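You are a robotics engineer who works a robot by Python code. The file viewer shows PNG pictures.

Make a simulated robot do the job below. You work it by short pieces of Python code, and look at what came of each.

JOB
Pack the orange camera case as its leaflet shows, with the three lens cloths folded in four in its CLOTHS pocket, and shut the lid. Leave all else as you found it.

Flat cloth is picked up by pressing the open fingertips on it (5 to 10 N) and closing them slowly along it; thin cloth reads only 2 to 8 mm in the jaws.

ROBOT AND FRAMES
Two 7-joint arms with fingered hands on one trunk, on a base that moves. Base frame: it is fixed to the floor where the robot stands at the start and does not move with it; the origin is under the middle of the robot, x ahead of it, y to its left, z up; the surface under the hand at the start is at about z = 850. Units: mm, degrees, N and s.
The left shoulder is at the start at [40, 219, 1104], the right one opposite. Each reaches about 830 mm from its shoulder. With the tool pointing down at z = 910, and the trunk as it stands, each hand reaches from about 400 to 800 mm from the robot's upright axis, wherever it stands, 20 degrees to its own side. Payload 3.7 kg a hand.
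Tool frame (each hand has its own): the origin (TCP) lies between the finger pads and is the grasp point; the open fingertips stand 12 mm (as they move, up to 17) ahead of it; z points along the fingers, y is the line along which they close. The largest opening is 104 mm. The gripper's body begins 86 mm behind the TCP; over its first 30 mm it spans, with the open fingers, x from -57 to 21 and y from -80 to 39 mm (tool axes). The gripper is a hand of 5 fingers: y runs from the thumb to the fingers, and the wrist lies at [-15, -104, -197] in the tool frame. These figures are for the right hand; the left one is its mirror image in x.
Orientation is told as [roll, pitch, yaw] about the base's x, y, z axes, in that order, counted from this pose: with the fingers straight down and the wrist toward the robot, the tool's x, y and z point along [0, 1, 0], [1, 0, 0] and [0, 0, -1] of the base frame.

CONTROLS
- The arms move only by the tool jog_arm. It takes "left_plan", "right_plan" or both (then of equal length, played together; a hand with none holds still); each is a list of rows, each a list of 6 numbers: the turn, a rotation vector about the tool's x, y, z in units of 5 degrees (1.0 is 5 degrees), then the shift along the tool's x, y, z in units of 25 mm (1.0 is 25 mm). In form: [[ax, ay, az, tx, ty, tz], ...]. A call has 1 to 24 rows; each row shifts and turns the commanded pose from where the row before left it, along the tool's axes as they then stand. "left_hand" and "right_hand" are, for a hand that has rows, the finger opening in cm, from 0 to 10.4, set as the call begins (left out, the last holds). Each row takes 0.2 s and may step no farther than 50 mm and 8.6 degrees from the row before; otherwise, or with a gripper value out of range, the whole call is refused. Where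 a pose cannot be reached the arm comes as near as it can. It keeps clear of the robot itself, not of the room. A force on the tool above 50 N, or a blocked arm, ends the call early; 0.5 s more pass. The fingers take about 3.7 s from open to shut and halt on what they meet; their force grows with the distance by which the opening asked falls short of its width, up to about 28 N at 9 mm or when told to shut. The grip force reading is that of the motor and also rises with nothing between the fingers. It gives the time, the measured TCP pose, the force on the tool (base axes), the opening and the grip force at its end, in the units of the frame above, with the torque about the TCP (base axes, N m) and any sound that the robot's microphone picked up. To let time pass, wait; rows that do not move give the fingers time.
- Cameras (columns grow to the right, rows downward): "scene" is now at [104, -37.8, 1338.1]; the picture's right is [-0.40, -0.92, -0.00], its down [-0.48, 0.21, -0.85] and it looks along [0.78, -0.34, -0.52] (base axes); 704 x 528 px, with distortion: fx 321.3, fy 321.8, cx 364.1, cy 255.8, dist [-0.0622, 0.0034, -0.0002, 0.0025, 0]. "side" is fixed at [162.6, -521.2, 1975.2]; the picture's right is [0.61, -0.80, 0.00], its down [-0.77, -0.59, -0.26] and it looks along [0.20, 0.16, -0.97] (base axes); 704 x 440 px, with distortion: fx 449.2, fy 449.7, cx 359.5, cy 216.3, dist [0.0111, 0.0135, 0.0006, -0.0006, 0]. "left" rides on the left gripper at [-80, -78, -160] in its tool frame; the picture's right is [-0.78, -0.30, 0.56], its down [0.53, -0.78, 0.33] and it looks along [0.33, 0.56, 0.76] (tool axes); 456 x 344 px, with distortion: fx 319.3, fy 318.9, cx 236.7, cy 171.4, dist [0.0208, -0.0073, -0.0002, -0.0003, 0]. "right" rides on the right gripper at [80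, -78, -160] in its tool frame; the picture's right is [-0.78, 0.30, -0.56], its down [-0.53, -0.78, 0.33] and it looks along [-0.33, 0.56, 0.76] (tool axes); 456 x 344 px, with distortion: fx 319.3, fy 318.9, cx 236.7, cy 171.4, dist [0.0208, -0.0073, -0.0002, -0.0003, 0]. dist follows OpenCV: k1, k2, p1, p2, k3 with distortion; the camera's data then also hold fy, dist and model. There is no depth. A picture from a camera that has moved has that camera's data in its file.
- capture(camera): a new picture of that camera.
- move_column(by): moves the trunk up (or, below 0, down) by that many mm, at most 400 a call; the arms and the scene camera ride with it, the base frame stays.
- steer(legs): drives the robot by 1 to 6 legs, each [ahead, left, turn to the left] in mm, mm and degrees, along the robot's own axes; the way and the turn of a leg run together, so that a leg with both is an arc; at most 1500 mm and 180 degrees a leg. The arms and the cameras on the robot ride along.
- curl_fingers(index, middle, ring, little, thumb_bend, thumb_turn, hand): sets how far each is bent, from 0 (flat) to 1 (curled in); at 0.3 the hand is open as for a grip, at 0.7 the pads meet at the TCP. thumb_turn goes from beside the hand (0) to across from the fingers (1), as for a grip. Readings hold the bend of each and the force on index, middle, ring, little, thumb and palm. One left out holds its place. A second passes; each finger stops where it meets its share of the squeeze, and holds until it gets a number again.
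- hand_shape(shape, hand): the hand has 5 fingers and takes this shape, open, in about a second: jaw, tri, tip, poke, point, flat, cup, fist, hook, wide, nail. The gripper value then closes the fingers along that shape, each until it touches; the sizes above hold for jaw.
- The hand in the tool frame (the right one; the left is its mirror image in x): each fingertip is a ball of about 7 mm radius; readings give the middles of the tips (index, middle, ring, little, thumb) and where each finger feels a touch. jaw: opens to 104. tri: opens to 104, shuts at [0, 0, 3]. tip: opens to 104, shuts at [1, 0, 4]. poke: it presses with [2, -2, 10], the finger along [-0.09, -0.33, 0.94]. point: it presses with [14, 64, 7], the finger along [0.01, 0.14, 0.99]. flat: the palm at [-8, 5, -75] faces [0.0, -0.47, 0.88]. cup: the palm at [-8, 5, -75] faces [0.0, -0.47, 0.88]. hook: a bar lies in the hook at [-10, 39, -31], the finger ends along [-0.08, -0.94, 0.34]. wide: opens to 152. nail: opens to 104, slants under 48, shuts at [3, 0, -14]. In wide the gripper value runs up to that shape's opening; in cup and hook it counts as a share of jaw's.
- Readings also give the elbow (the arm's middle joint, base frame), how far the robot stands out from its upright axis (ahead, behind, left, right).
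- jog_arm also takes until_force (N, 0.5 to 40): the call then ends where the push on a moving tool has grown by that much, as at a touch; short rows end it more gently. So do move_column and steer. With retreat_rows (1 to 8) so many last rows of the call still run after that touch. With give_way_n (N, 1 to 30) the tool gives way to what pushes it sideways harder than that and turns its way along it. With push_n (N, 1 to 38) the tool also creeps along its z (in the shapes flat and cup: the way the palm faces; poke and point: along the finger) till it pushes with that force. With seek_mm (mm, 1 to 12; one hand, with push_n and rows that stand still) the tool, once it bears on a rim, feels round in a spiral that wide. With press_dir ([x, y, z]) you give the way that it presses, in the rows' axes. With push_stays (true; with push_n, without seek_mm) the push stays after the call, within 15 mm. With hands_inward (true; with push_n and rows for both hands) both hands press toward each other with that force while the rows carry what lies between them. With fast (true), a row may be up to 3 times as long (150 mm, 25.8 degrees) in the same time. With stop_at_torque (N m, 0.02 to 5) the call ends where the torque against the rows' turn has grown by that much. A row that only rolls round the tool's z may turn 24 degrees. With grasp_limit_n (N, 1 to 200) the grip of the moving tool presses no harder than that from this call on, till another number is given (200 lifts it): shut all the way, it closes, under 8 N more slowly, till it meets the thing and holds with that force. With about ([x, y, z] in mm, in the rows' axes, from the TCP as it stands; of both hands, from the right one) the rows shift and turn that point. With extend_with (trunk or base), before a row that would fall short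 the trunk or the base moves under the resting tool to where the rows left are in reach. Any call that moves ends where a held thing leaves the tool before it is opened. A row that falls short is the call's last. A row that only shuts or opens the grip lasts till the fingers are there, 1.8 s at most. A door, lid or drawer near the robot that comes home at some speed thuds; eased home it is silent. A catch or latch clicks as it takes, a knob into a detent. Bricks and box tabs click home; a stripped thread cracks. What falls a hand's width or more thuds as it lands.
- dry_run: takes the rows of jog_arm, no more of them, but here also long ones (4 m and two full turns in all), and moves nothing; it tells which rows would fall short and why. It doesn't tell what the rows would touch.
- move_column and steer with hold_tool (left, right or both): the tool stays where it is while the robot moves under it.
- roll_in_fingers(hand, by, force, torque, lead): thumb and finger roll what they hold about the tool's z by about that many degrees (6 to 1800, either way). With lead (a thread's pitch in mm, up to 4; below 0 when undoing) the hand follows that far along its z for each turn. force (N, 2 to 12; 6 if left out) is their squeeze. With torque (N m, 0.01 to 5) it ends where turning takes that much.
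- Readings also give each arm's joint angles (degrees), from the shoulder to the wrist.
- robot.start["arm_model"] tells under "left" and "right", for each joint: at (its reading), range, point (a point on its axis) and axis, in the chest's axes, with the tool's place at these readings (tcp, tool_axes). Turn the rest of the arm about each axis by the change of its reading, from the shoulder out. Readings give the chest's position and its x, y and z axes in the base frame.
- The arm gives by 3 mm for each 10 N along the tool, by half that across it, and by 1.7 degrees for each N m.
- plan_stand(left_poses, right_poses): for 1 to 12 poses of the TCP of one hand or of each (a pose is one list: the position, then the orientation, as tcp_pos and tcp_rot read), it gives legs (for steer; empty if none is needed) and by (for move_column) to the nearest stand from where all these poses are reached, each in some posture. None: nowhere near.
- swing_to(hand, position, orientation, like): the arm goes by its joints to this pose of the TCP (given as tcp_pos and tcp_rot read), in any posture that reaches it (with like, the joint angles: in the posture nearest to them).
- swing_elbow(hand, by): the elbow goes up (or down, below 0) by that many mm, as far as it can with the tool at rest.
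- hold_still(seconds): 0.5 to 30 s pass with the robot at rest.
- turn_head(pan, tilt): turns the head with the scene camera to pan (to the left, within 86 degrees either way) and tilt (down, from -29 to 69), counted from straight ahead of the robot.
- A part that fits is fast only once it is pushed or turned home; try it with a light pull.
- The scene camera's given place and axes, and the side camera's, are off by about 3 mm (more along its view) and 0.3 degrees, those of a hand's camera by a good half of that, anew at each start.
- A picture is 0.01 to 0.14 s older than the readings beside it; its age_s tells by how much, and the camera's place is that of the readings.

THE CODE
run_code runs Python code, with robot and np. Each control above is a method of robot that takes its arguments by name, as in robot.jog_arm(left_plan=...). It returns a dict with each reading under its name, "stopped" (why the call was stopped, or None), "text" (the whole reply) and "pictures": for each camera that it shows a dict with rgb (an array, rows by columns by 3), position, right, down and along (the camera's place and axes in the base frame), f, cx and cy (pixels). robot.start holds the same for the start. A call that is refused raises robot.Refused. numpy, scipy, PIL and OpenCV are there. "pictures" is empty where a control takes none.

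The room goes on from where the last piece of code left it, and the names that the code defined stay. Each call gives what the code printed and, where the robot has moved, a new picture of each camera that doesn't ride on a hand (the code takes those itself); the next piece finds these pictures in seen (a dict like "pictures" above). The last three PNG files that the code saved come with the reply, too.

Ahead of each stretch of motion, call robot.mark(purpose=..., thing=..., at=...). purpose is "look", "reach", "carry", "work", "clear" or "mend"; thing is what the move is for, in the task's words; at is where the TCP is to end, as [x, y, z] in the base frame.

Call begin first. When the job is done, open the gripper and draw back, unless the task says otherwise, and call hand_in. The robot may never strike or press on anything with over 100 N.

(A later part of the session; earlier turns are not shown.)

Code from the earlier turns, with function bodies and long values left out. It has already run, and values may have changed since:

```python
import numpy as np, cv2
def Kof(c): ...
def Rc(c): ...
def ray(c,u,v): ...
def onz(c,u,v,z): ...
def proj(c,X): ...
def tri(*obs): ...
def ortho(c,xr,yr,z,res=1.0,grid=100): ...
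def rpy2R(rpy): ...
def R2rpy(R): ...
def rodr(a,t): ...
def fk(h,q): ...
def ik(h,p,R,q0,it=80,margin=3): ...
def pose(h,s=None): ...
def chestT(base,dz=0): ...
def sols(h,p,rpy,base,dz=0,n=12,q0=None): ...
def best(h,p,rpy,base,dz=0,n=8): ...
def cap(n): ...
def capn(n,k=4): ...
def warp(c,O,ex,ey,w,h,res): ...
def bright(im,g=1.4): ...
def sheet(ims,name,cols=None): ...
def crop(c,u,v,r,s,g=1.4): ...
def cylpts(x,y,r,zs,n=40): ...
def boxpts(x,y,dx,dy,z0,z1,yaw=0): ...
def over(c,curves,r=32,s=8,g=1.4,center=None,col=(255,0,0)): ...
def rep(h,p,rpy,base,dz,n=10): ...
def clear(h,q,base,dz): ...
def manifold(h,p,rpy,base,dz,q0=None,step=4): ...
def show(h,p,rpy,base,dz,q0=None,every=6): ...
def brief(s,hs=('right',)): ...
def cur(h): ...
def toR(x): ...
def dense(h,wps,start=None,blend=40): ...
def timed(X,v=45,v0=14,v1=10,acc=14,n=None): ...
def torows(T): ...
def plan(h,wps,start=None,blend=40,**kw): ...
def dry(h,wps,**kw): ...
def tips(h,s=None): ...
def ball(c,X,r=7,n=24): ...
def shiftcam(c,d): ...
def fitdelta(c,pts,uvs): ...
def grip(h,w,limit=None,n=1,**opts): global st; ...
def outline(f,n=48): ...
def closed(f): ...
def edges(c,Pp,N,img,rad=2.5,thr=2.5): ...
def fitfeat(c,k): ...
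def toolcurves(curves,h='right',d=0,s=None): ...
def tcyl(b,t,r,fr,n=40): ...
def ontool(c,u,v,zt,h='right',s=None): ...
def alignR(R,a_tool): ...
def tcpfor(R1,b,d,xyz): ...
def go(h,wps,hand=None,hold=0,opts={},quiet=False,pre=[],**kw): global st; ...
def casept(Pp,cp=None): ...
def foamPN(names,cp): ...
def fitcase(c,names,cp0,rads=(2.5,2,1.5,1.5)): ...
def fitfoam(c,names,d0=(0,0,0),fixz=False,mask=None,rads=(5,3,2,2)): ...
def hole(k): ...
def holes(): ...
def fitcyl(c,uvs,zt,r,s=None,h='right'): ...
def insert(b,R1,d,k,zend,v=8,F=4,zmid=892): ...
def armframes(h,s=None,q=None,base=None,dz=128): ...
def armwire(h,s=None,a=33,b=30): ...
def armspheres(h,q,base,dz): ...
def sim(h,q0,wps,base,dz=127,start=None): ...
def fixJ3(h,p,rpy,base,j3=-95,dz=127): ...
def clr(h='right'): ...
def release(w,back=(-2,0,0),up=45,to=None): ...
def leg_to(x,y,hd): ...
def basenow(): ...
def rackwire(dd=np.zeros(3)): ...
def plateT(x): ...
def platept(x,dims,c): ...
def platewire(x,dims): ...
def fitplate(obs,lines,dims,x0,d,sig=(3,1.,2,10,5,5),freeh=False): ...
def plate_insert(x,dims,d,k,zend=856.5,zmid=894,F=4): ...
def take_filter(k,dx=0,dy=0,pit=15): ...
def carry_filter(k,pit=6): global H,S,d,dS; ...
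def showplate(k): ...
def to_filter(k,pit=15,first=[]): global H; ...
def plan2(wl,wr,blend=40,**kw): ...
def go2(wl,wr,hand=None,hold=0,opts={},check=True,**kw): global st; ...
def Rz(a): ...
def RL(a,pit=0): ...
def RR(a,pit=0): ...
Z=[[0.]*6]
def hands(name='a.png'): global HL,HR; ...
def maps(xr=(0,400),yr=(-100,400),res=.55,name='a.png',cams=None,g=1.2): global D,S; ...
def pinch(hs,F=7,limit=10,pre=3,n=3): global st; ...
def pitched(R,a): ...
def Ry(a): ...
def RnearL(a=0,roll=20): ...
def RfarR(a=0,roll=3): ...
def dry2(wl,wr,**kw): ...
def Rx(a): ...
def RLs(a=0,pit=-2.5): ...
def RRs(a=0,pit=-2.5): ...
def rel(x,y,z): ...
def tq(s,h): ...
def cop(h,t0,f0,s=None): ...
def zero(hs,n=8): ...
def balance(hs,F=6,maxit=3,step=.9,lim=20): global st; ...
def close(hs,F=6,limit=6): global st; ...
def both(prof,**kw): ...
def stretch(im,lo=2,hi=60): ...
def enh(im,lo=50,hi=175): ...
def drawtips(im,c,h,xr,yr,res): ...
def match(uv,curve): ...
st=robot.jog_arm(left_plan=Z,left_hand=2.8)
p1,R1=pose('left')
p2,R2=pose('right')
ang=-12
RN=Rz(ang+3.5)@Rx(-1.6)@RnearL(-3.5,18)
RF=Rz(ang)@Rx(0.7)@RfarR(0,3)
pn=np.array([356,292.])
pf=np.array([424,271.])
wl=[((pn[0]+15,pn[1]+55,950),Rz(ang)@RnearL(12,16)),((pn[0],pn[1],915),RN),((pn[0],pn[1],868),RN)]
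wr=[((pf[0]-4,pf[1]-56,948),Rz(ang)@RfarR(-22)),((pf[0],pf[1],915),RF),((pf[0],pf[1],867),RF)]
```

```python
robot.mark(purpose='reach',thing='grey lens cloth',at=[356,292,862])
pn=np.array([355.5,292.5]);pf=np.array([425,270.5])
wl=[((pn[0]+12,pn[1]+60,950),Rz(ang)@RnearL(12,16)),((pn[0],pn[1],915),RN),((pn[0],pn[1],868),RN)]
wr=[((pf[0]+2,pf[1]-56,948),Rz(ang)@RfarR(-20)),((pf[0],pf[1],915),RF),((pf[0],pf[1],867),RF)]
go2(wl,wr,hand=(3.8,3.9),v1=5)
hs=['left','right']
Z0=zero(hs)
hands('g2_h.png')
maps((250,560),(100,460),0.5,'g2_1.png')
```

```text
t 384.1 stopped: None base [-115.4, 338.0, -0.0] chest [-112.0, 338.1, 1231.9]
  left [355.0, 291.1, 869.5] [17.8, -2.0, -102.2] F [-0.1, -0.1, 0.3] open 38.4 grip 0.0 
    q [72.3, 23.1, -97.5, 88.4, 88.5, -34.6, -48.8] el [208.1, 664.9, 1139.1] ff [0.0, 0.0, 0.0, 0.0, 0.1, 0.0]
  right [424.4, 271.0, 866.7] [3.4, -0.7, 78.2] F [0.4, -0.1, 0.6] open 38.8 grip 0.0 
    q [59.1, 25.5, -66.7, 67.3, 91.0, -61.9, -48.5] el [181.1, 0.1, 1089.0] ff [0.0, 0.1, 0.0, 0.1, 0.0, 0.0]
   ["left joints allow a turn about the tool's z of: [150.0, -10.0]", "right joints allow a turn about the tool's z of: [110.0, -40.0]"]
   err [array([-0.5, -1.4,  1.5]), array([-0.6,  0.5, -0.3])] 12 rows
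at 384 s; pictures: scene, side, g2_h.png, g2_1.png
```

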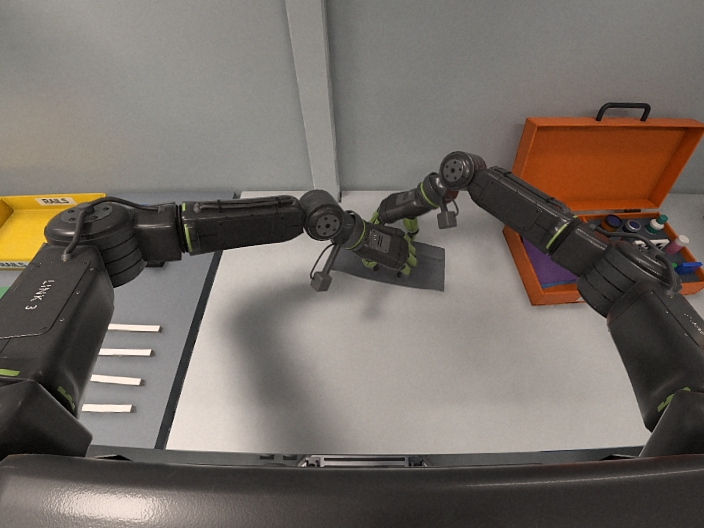

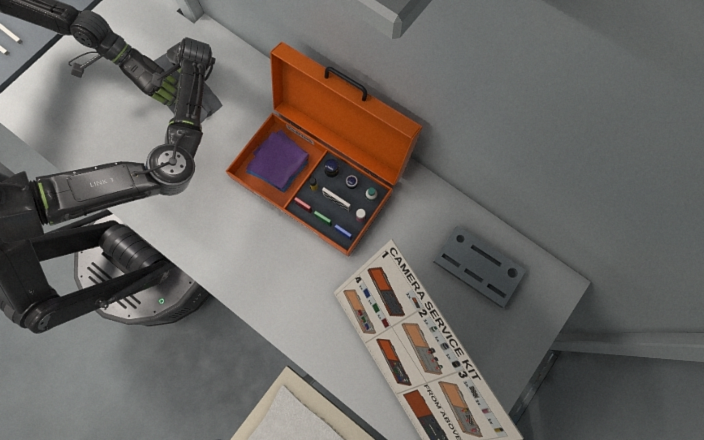

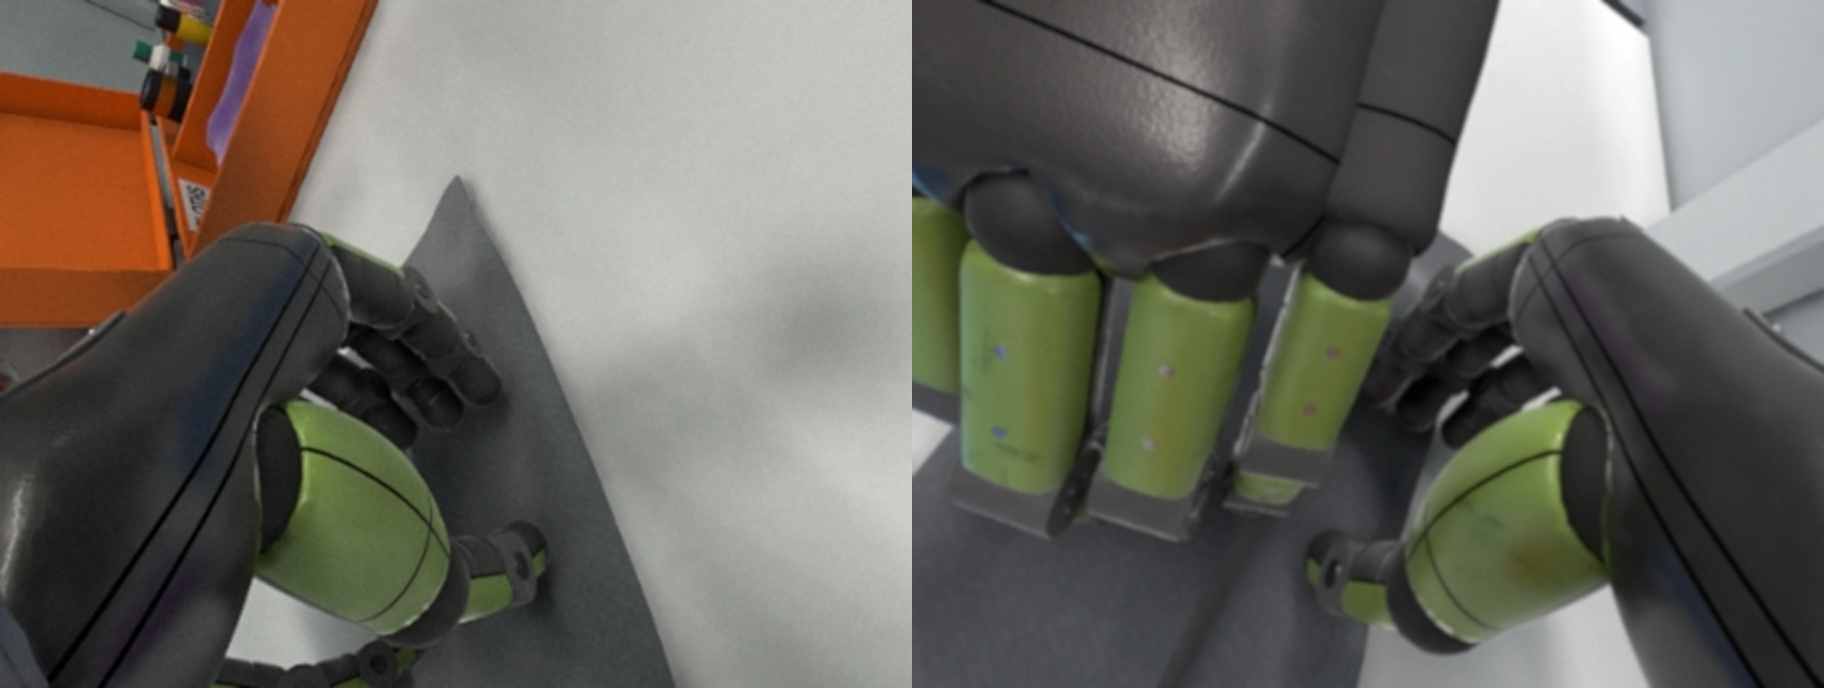

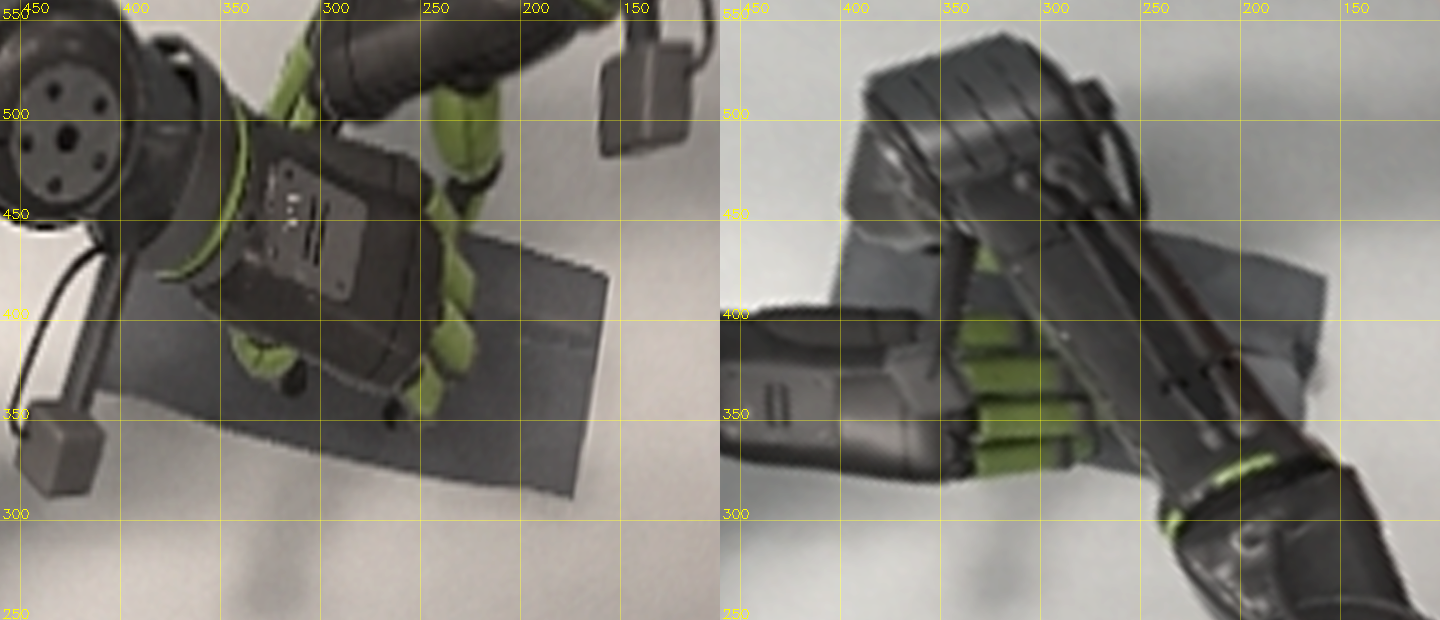

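```python
robot.mark(purpose='reach',thing='grey lens cloth',at=[355,291,861])
st=robot.jog_arm(push_n=6,left_plan=Z*6,right_plan=Z*6)
brief(st,hs)
for h in hs: print(h,cop(h,*Z0[h]),st[h+'_fingertips'])
```

```text
t 385.8 stopped: None base [-115.4, 338.0, -0.0] chest [-114.0, 338.3, 1232.1]
  left [356.8, 290.5, 863.1] [17.9, -1.9, -102.0] F [-2.1, 0.6, 7.0] open 37.6 grip 0.0 
    q [71.5, 22.5, -97.4, 86.7, 88.7, -34.4, -50.0] el [207.1, 661.0, 1135.0] ff [0.1, 0.1, 0.0, 0.1, 6.7, 0.0]
  right [424.0, 272.0, 859.8] [3.2, -0.7, 78.2] F [0.4, -0.8, 5.5] open 38.8 grip 0.0 
    q [58.6, 24.9, -66.7, 66.1, 90.8, -61.4, -49.5] el [181.0, 3.1, 1086.0] ff [0.0, 0.0, 0.0, 0.0, 0.0, 0.0]
   ["left joints allow a turn about the tool's z of: [150.0, -10.0]", "right joints allow a turn about the tool's z of: [100.0, -40.0]"]
left (array([ -3.7, -36. ,  -2.5]), array([-2. ,  0.7,  6.7])) [[-6.3, 25.8, 4.1], [10.3, 25.5, 4.5], [27.9, 26.2, 0.1], [43.6, 28.1, -12.3], [-0.2, -27.3, 2.6]]
right (array([  1.4, -13.3,  -0.1]), array([ 0. , -0.7,  4.9])) [[5.7, 25.6, 3.8], [-11.5, 25.6, 4.1], [-26.9, 27.4, -0.7], [-42.1, 29.0, -11.7], [-0.1, -28.4, 3.1]]
at 386 s; pictures: scene, side
```

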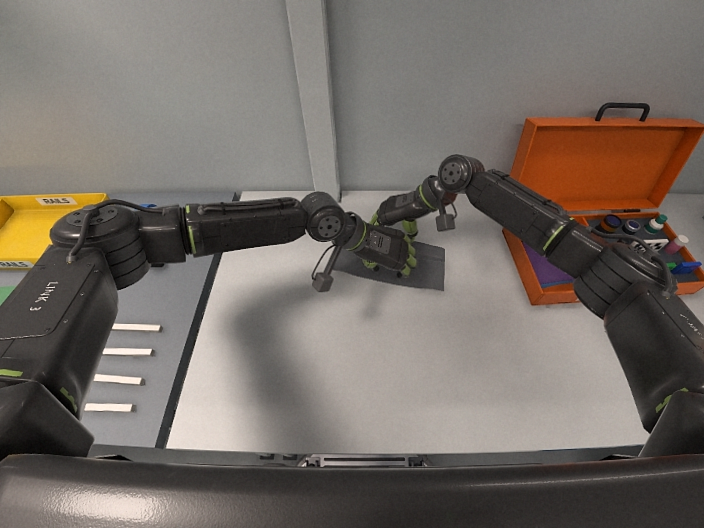

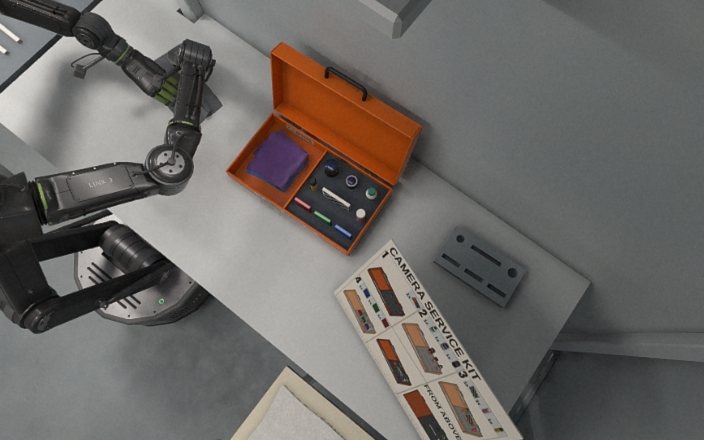

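```python
ok=balance(hs,maxit=2,step=.8)
print(ok)
for h in hs: print(h,st[h+'_tcp_pos'],st[h+'_tcp_rot'],cop(h,*Z0[h]),st[h+'_fingertips'],st[h+'_finger forces'])
```

```text
bal left [17.9, -1.4, -101.9] (array([-12. ,  10.1,  -3.6]), array([-1. ,  0.5,  6.2])) 36.4
 bal right [3.2, -0.7, 78.2] (array([-1.6,  5.2, -0. ]), array([-0.2, -0.2,  4.7])) 38.0
True
left [357.5, 290.6, 863.3] [17.9, -1.4, -101.9] (array([-12. ,  10.1,  -3.6]), array([-1. ,  0.5,  6.2])) [[-5.6, 25.2, 3.8], [10.3, 25.5, 4.5], [27.9, 26.2, 0.1], [43.6, 28.1, -12.3], [-0.2, -27.3, 2.6]] [3.0, 0.0, 0.0, 0.0, 1.6, 0.0]
right [424.2, 272.2, 859.7] [3.2, -0.7, 78.2] (array([-1.6,  5.2, -0. ]), array([-0.2, -0.2,  4.7])) [[5.7, 25.6, 3.8], [-11.5, 25.6, 4.1], [-26.9, 27.4, -0.7], [-42.1, 29.0, -11.7], [-0.2, -25.4, 3.2]] [0.1, 0.0, 0.1, 0.0, 0.1, 0.1]
at 387 s; pictures: scene, side
```

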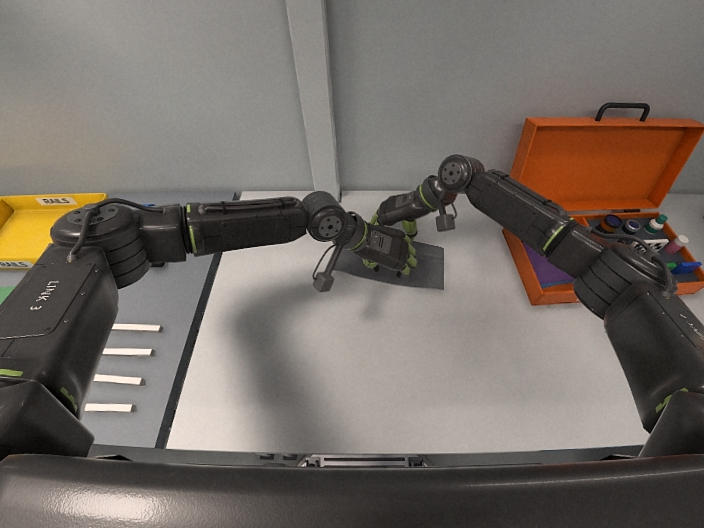

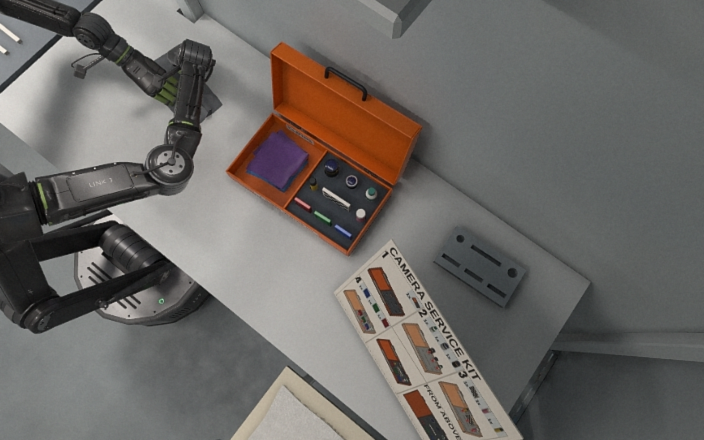

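```python
robot.mark(purpose='work',thing='grey lens cloth',at=[357,291,862])
close(hs,F=6.5,limit=6)
hands('g2_h2.png')
maps((250,560),(100,460),0.5,'g2_2.png')
```

```text
t 389.6 stopped: None base [-115.4, 338.0, -0.0] chest [-113.9, 338.3, 1232.0]
  left [358.2, 289.6, 862.9] [18.0, -1.5, -101.9] F [0.0, -0.7, 6.9] open 0.0 grip 6.0 
    q [71.7, 22.1, -97.5, 86.5, 88.0, -34.6, -49.2] el [207.9, 659.0, 1135.1] ff [0.0, 0.0, 0.0, 0.1, 1.7, 0.1]
  right [423.7, 272.6, 860.8] [3.3, -0.9, 78.3] F [-1.2, 0.2, 6.0] open 0.0 grip 5.8 
    q [58.5, 24.9, -66.5, 66.2, 90.9, -61.5, -49.6] el [181.0, 3.0, 1085.0] ff [0.0, 0.0, 0.1, 0.0, 0.1, 0.0]
   ["left joints allow a turn about the tool's z of: [150.0, -140.0]", "right joints allow a turn about the tool's z of: [100.0, -40.0]"]
left [[-6.1, 2.7, 4.4], [10.7, 2.9, 4.9], [27.5, -0.2, 0.2], [43.5, 1.7, -11.9], [0.6, -10.1, 3.9]]
right [[5.5, 4.4, 3.8], [-11.1, 3.6, 3.6], [-27.3, -0.9, 1.2], [-42.4, 1.8, -12.0], [2.0, -9.6, 4.0]]
at 390 s; pictures: scene, side, g2_h2.png, g2_2.png
```

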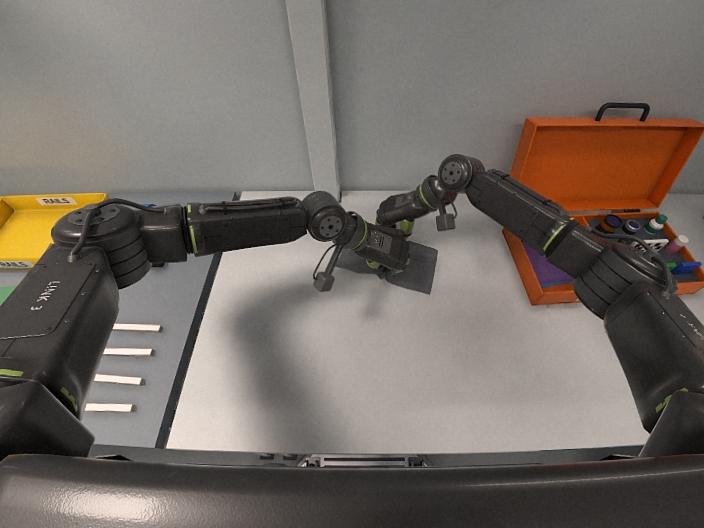

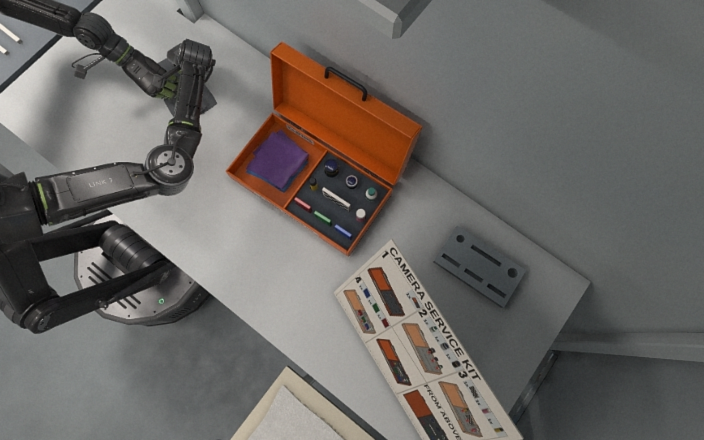

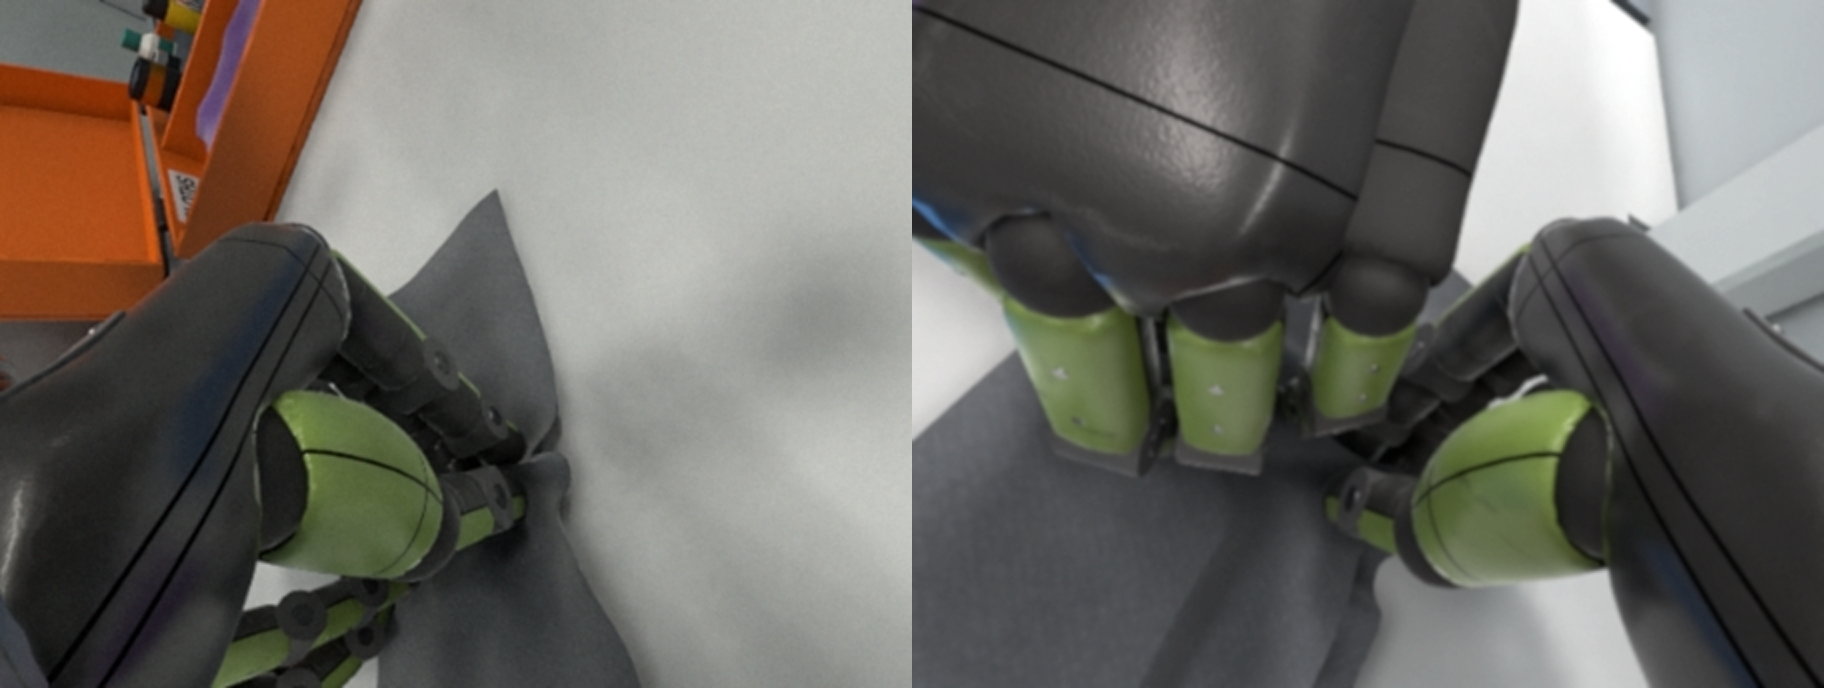

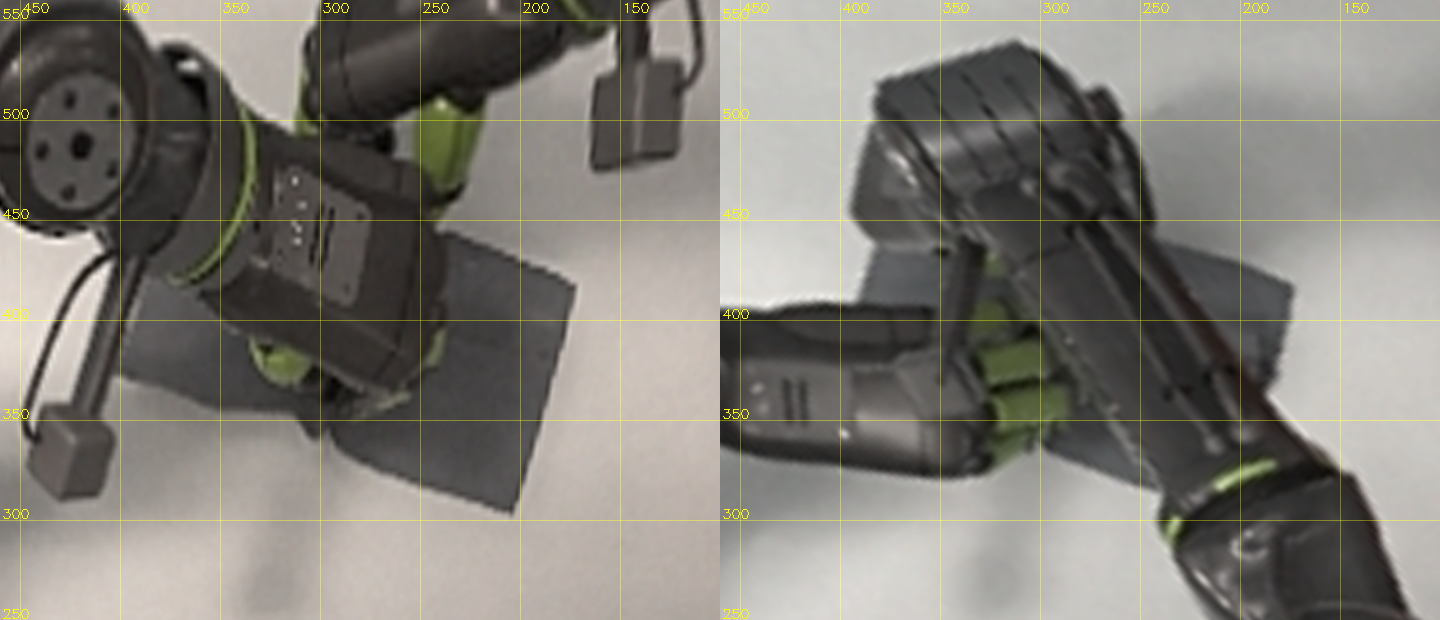

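```python
robot.mark(purpose='work',thing='grey lens cloth',at=[357,290,1005])
pl,Rl=cur('left');pr,Rr=cur('right')
print(pl,pr)
go2([(pl+(0,0,35),Rl)],[(pr+(0,0,37),Rr)],v=10,v0=4,v1=8)
for h in hs: print(h,st[h+'_fingertips'])
hands('g2_h3.png')
maps((250,560),(100,460),0.5,'g2_3.png')
```

```text
[358.2 289.6 862.9] [423.7 272.6 860.8]
t 391.2 stopped: None base [-115.4, 338.0, -0.0] chest [-112.2, 338.0, 1231.9]
  left [357.7, 290.7, 893.8] [17.8, -1.3, -101.9] F [0.4, -0.2, 0.1] open 0.0 grip 2.8 
    q [74.7, 23.5, -96.2, 90.3, 87.8, -37.4, -45.8] el [210.9, 666.0, 1152.1] ff [0.1, 0.0, 0.0, 0.0, 0.0, 0.0]
  right [423.4, 271.5, 894.0] [3.3, -0.7, 78.2] F [0.4, 0.0, 0.1] open 0.0 grip 5.6 
    q [60.9, 26.7, -65.6, 70.6, 90.6, -64.2, -45.3] el [182.9, -5.9, 1097.9] ff [0.1, 0.1, 0.1, 0.0, 0.0, 0.0]
   ["left joints allow a turn about the tool's z of: [150.0, -150.0]", "right joints allow a turn about the tool's z of: [110.0, -50.0]"]
   err [array([-0.5,  1.1, -4.1]), array([-0.3, -1.1, -3.8])] 4 rows
left [[-6.7, 3.0, 4.3], [10.9, 4.1, 4.8], [27.5, -0.2, 0.2], [43.5, 1.7, -11.9], [1.2, -9.2, 2.9]]
right [[5.5, 4.4, 3.8], [-11.1, 3.6, 3.6], [-27.3, -0.9, 1.2], [-42.4, 1.8, -12.0], [0.5, -9.8, 3.6]]
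at 391 s; pictures: scene, side, g2_h3.png, g2_3.png
```

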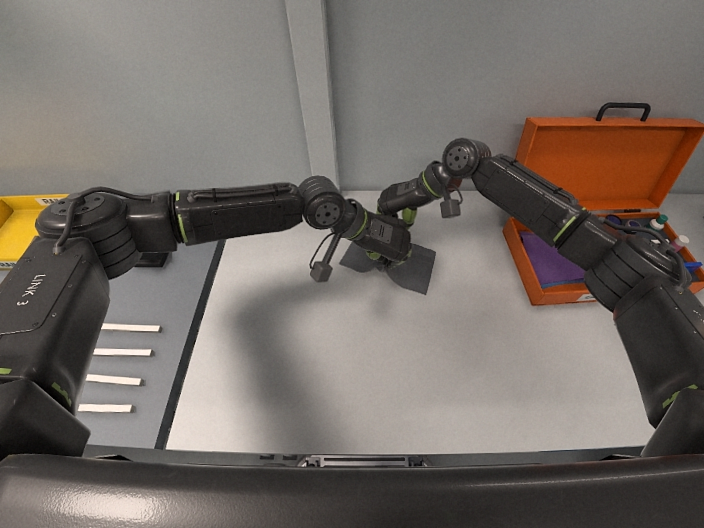

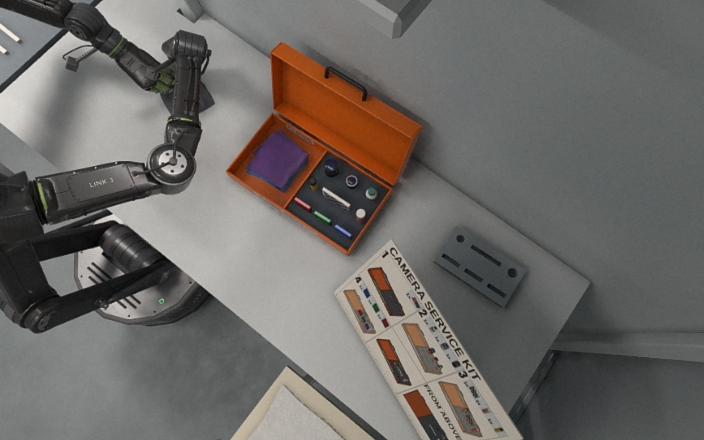

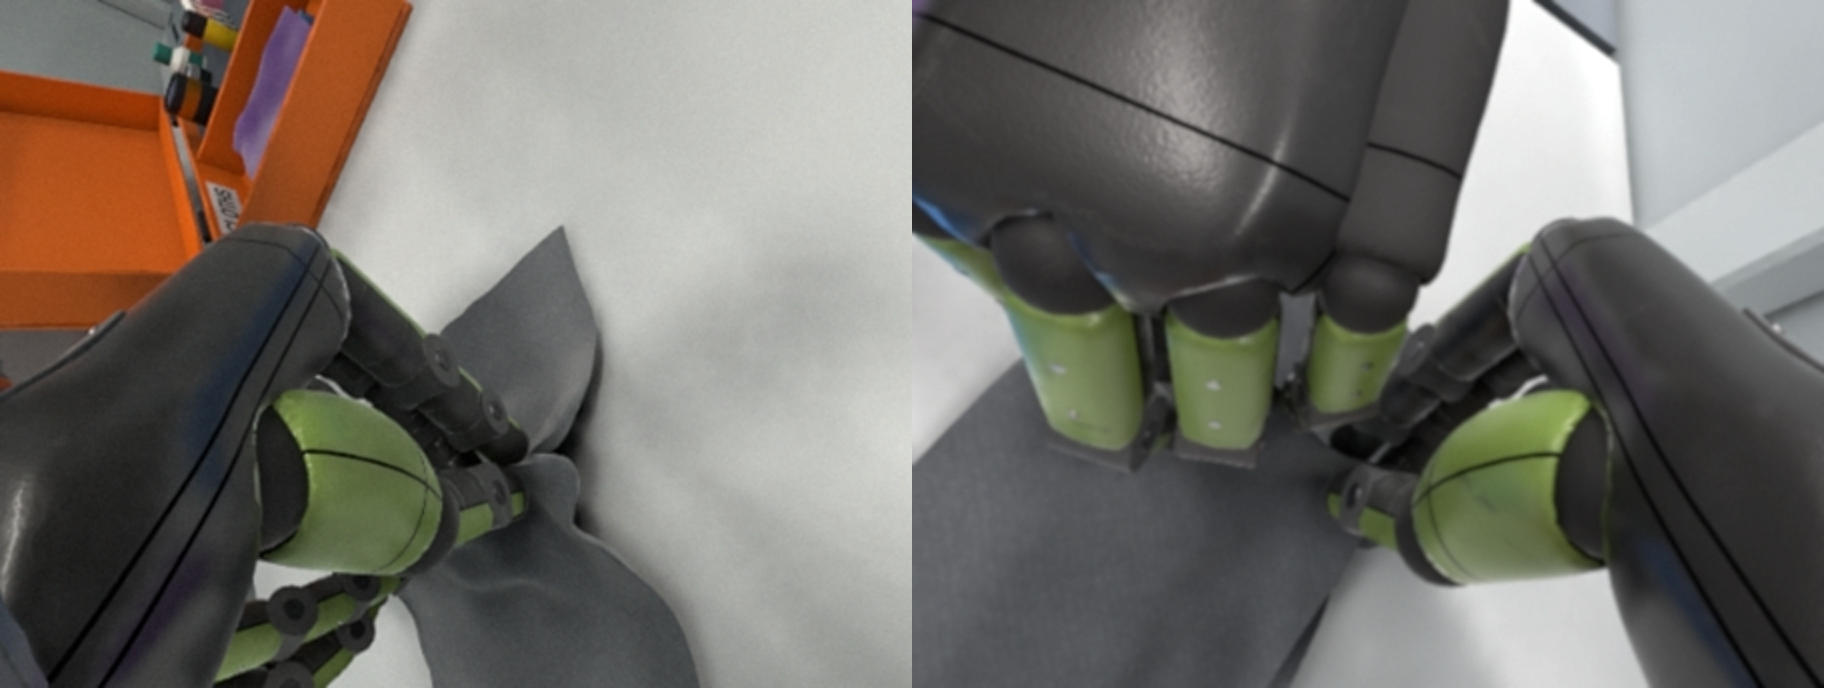

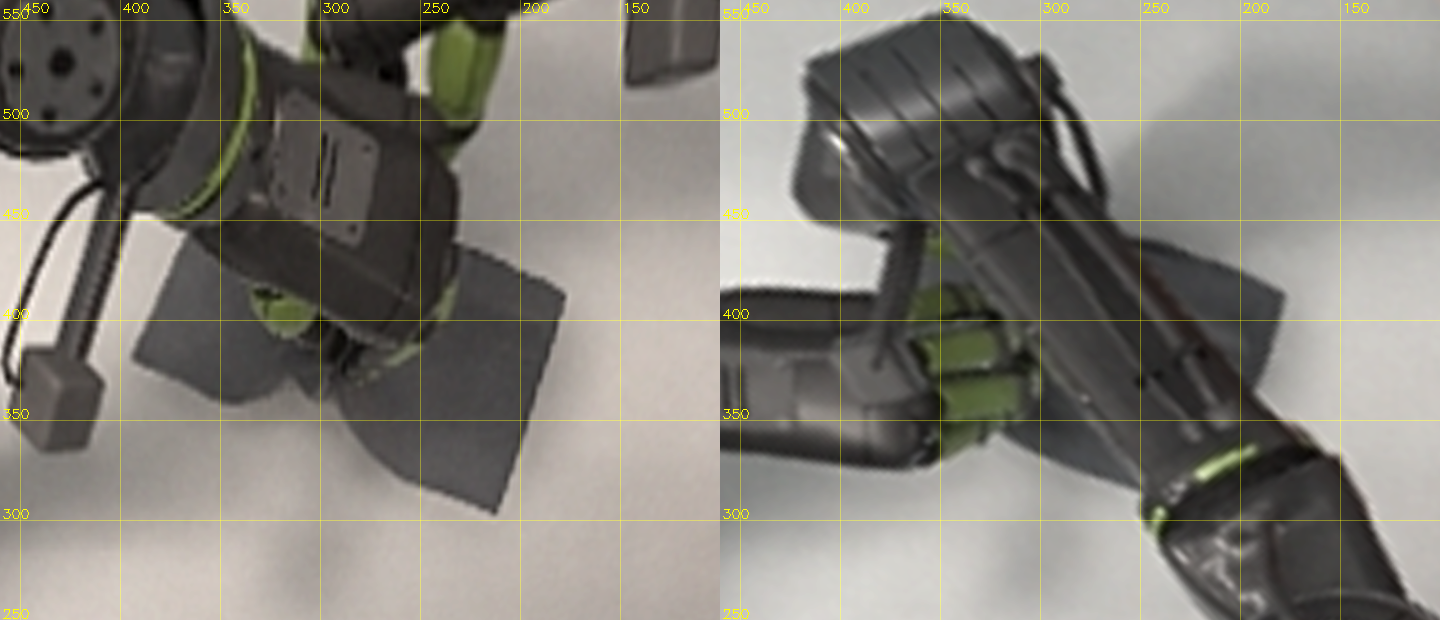

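```python
HL=capn('left',6);HR=capn('right',6);S=capn('scene',6);D=capn('side',6)
a=cv2.resize(enh(HR['rgb'][200:344,110:290],30,160),None,fx=5,fy=5,interpolation=cv2.INTER_CUBIC)
b=cv2.resize(enh(HL['rgb'][200:344,170:360],30,160),None,fx=5,fy=5,interpolation=cv2.INTER_CUBIC)
sheet([b,a],'g2_h4.png')
a=cv2.resize(enh(S['rgb'][220:305,325:450],30,160),None,fx=7,fy=7,interpolation=cv2.INTER_CUBIC)
b=cv2.resize(enh(D['rgb'][40:125,130:230],30,160),None,fx=7,fy=7,interpolation=cv2.INTER_CUBIC)
sheet([a,b],'g2_h5.png')
```

```text
at 391 s; pictures: g2_h4.png, g2_h5.png
```

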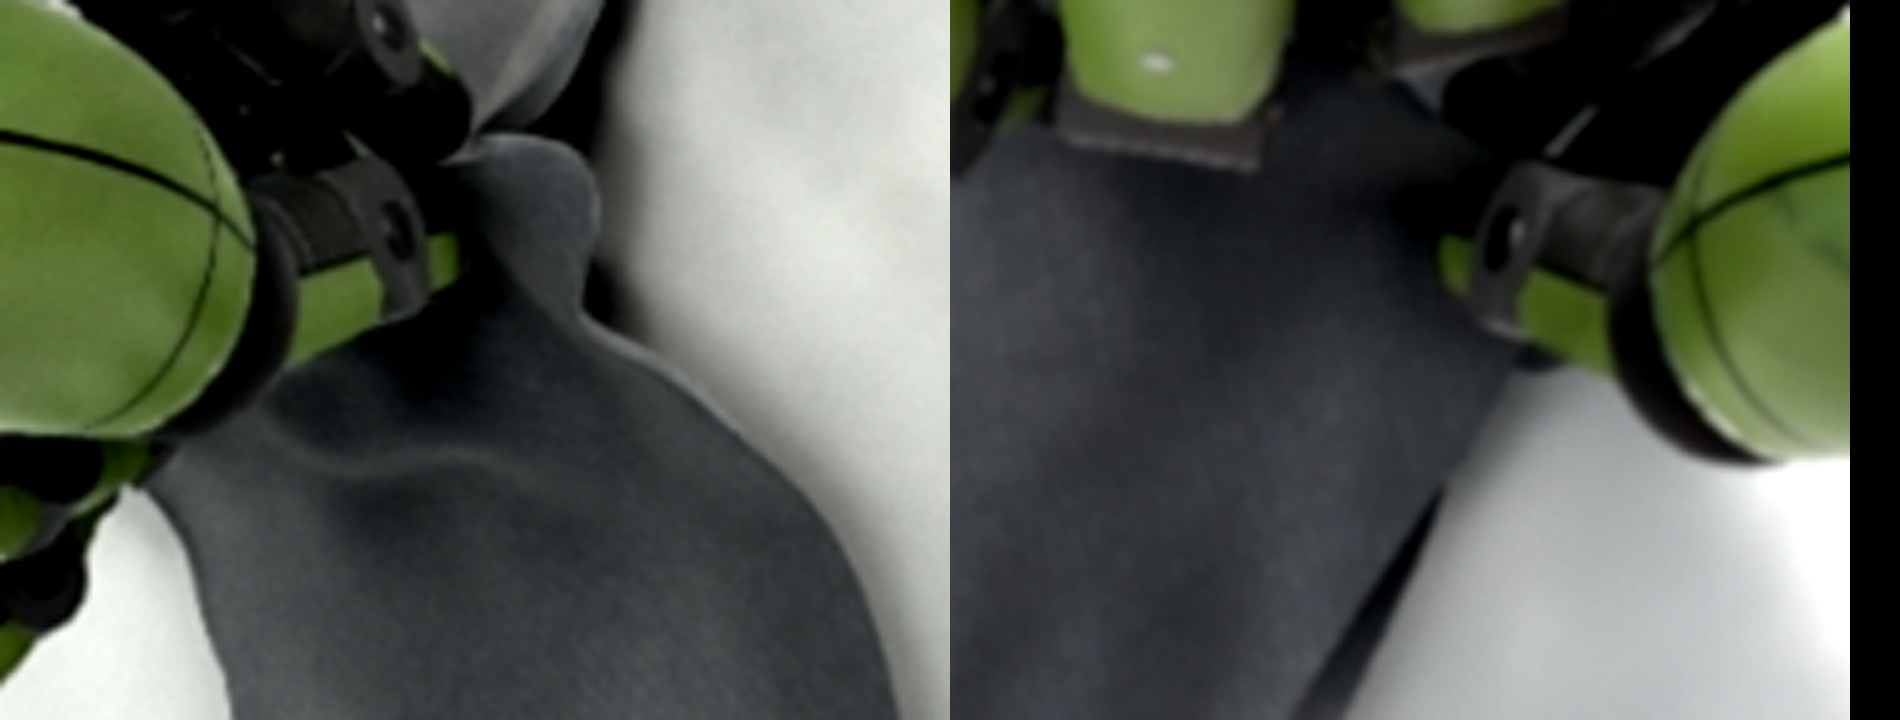

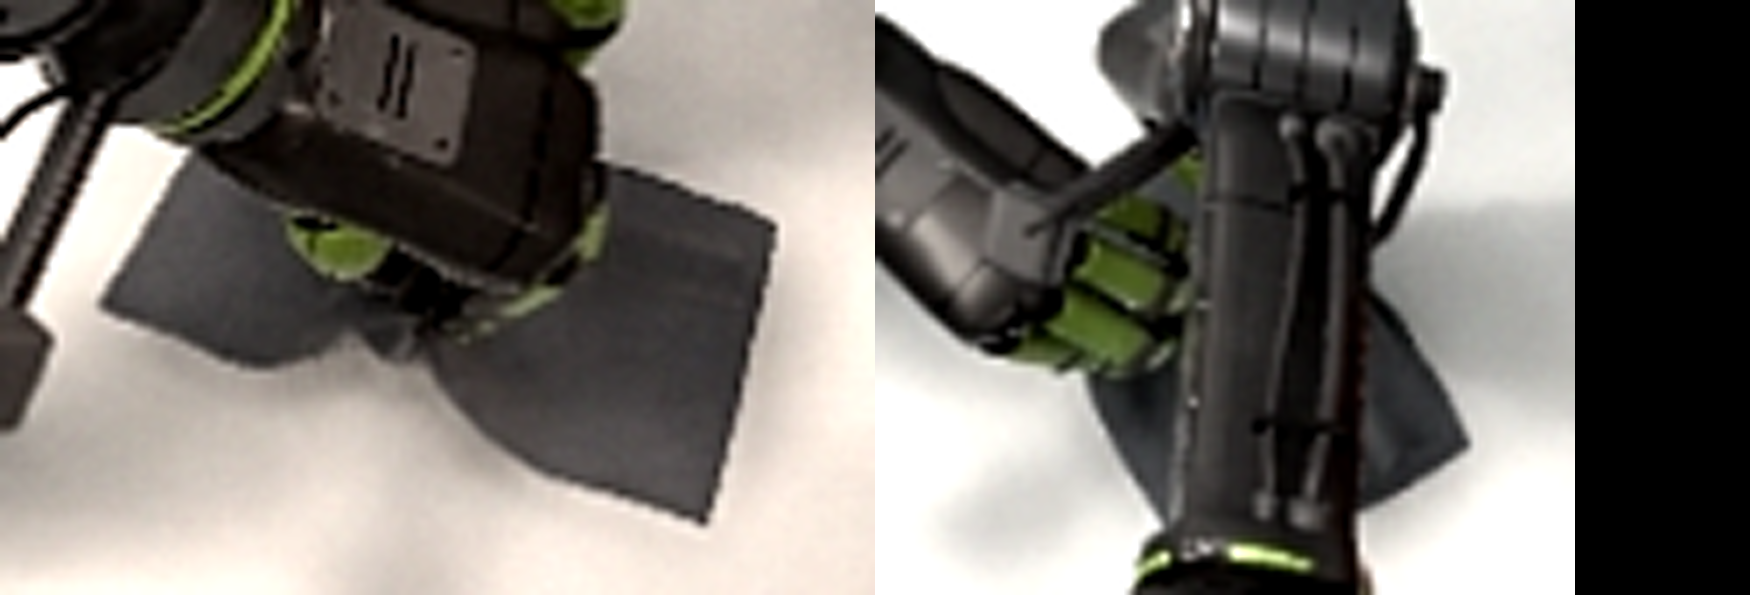

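```python
go2([(pl+(0,0,85),Rl)],[(pr+(0,0,87),Rr)],v=12,v0=6,v1=8)
for h in hs: print(h,st[h+'_fingertips'])
hands('g2_h6.png')
maps((250,560),(100,460),0.5,'g2_4.png')
```

```text
t 392.6 stopped: None base [-115.4, 338.0, -0.0] chest [-112.1, 338.0, 1231.5]
  left [357.9, 289.5, 947.2] [17.8, -1.3, -101.8] F [0.1, -0.4, 0.6] open 0.0 grip 2.7 
    q [80.5, 24.6, -94.4, 94.1, 90.5, -41.4, -42.3] el [216.2, 671.9, 1182.1] ff [0.0, 0.0, 0.1, 0.0, 0.0, 0.0]
  right [423.2, 272.0, 948.4] [3.3, -0.7, 78.2] F [0.2, -0.3, 0.3] open 0.0 grip 6.0 
    q [65.2, 28.1, -63.9, 75.1, 91.2, -68.8, -40.0] el [190.1, -14.0, 1118.9] ff [0.0, 0.0, 0.1, 0.1, 0.0, 0.1]
   ["left joints allow a turn about the tool's z of: [150.0, -140.0]", "right joints allow a turn about the tool's z of: [110.0, -60.0]"]
   err [array([-0.3, -0.1, -0.7]), array([-0.5, -0.6,  0.6])] 5 rows
left [[-6.7, 3.0, 4.3], [10.9, 4.1, 4.8], [27.5, -0.2, 0.2], [43.5, 1.7, -11.9], [1.2, -9.2, 2.9]]
right [[5.5, 4.4, 3.8], [-11.1, 3.6, 3.6], [-27.3, -0.9, 1.2], [-42.4, 1.8, -12.0], [0.5, -9.8, 3.6]]
at 393 s; pictures: scene, side, g2_h6.png, g2_4.png
```

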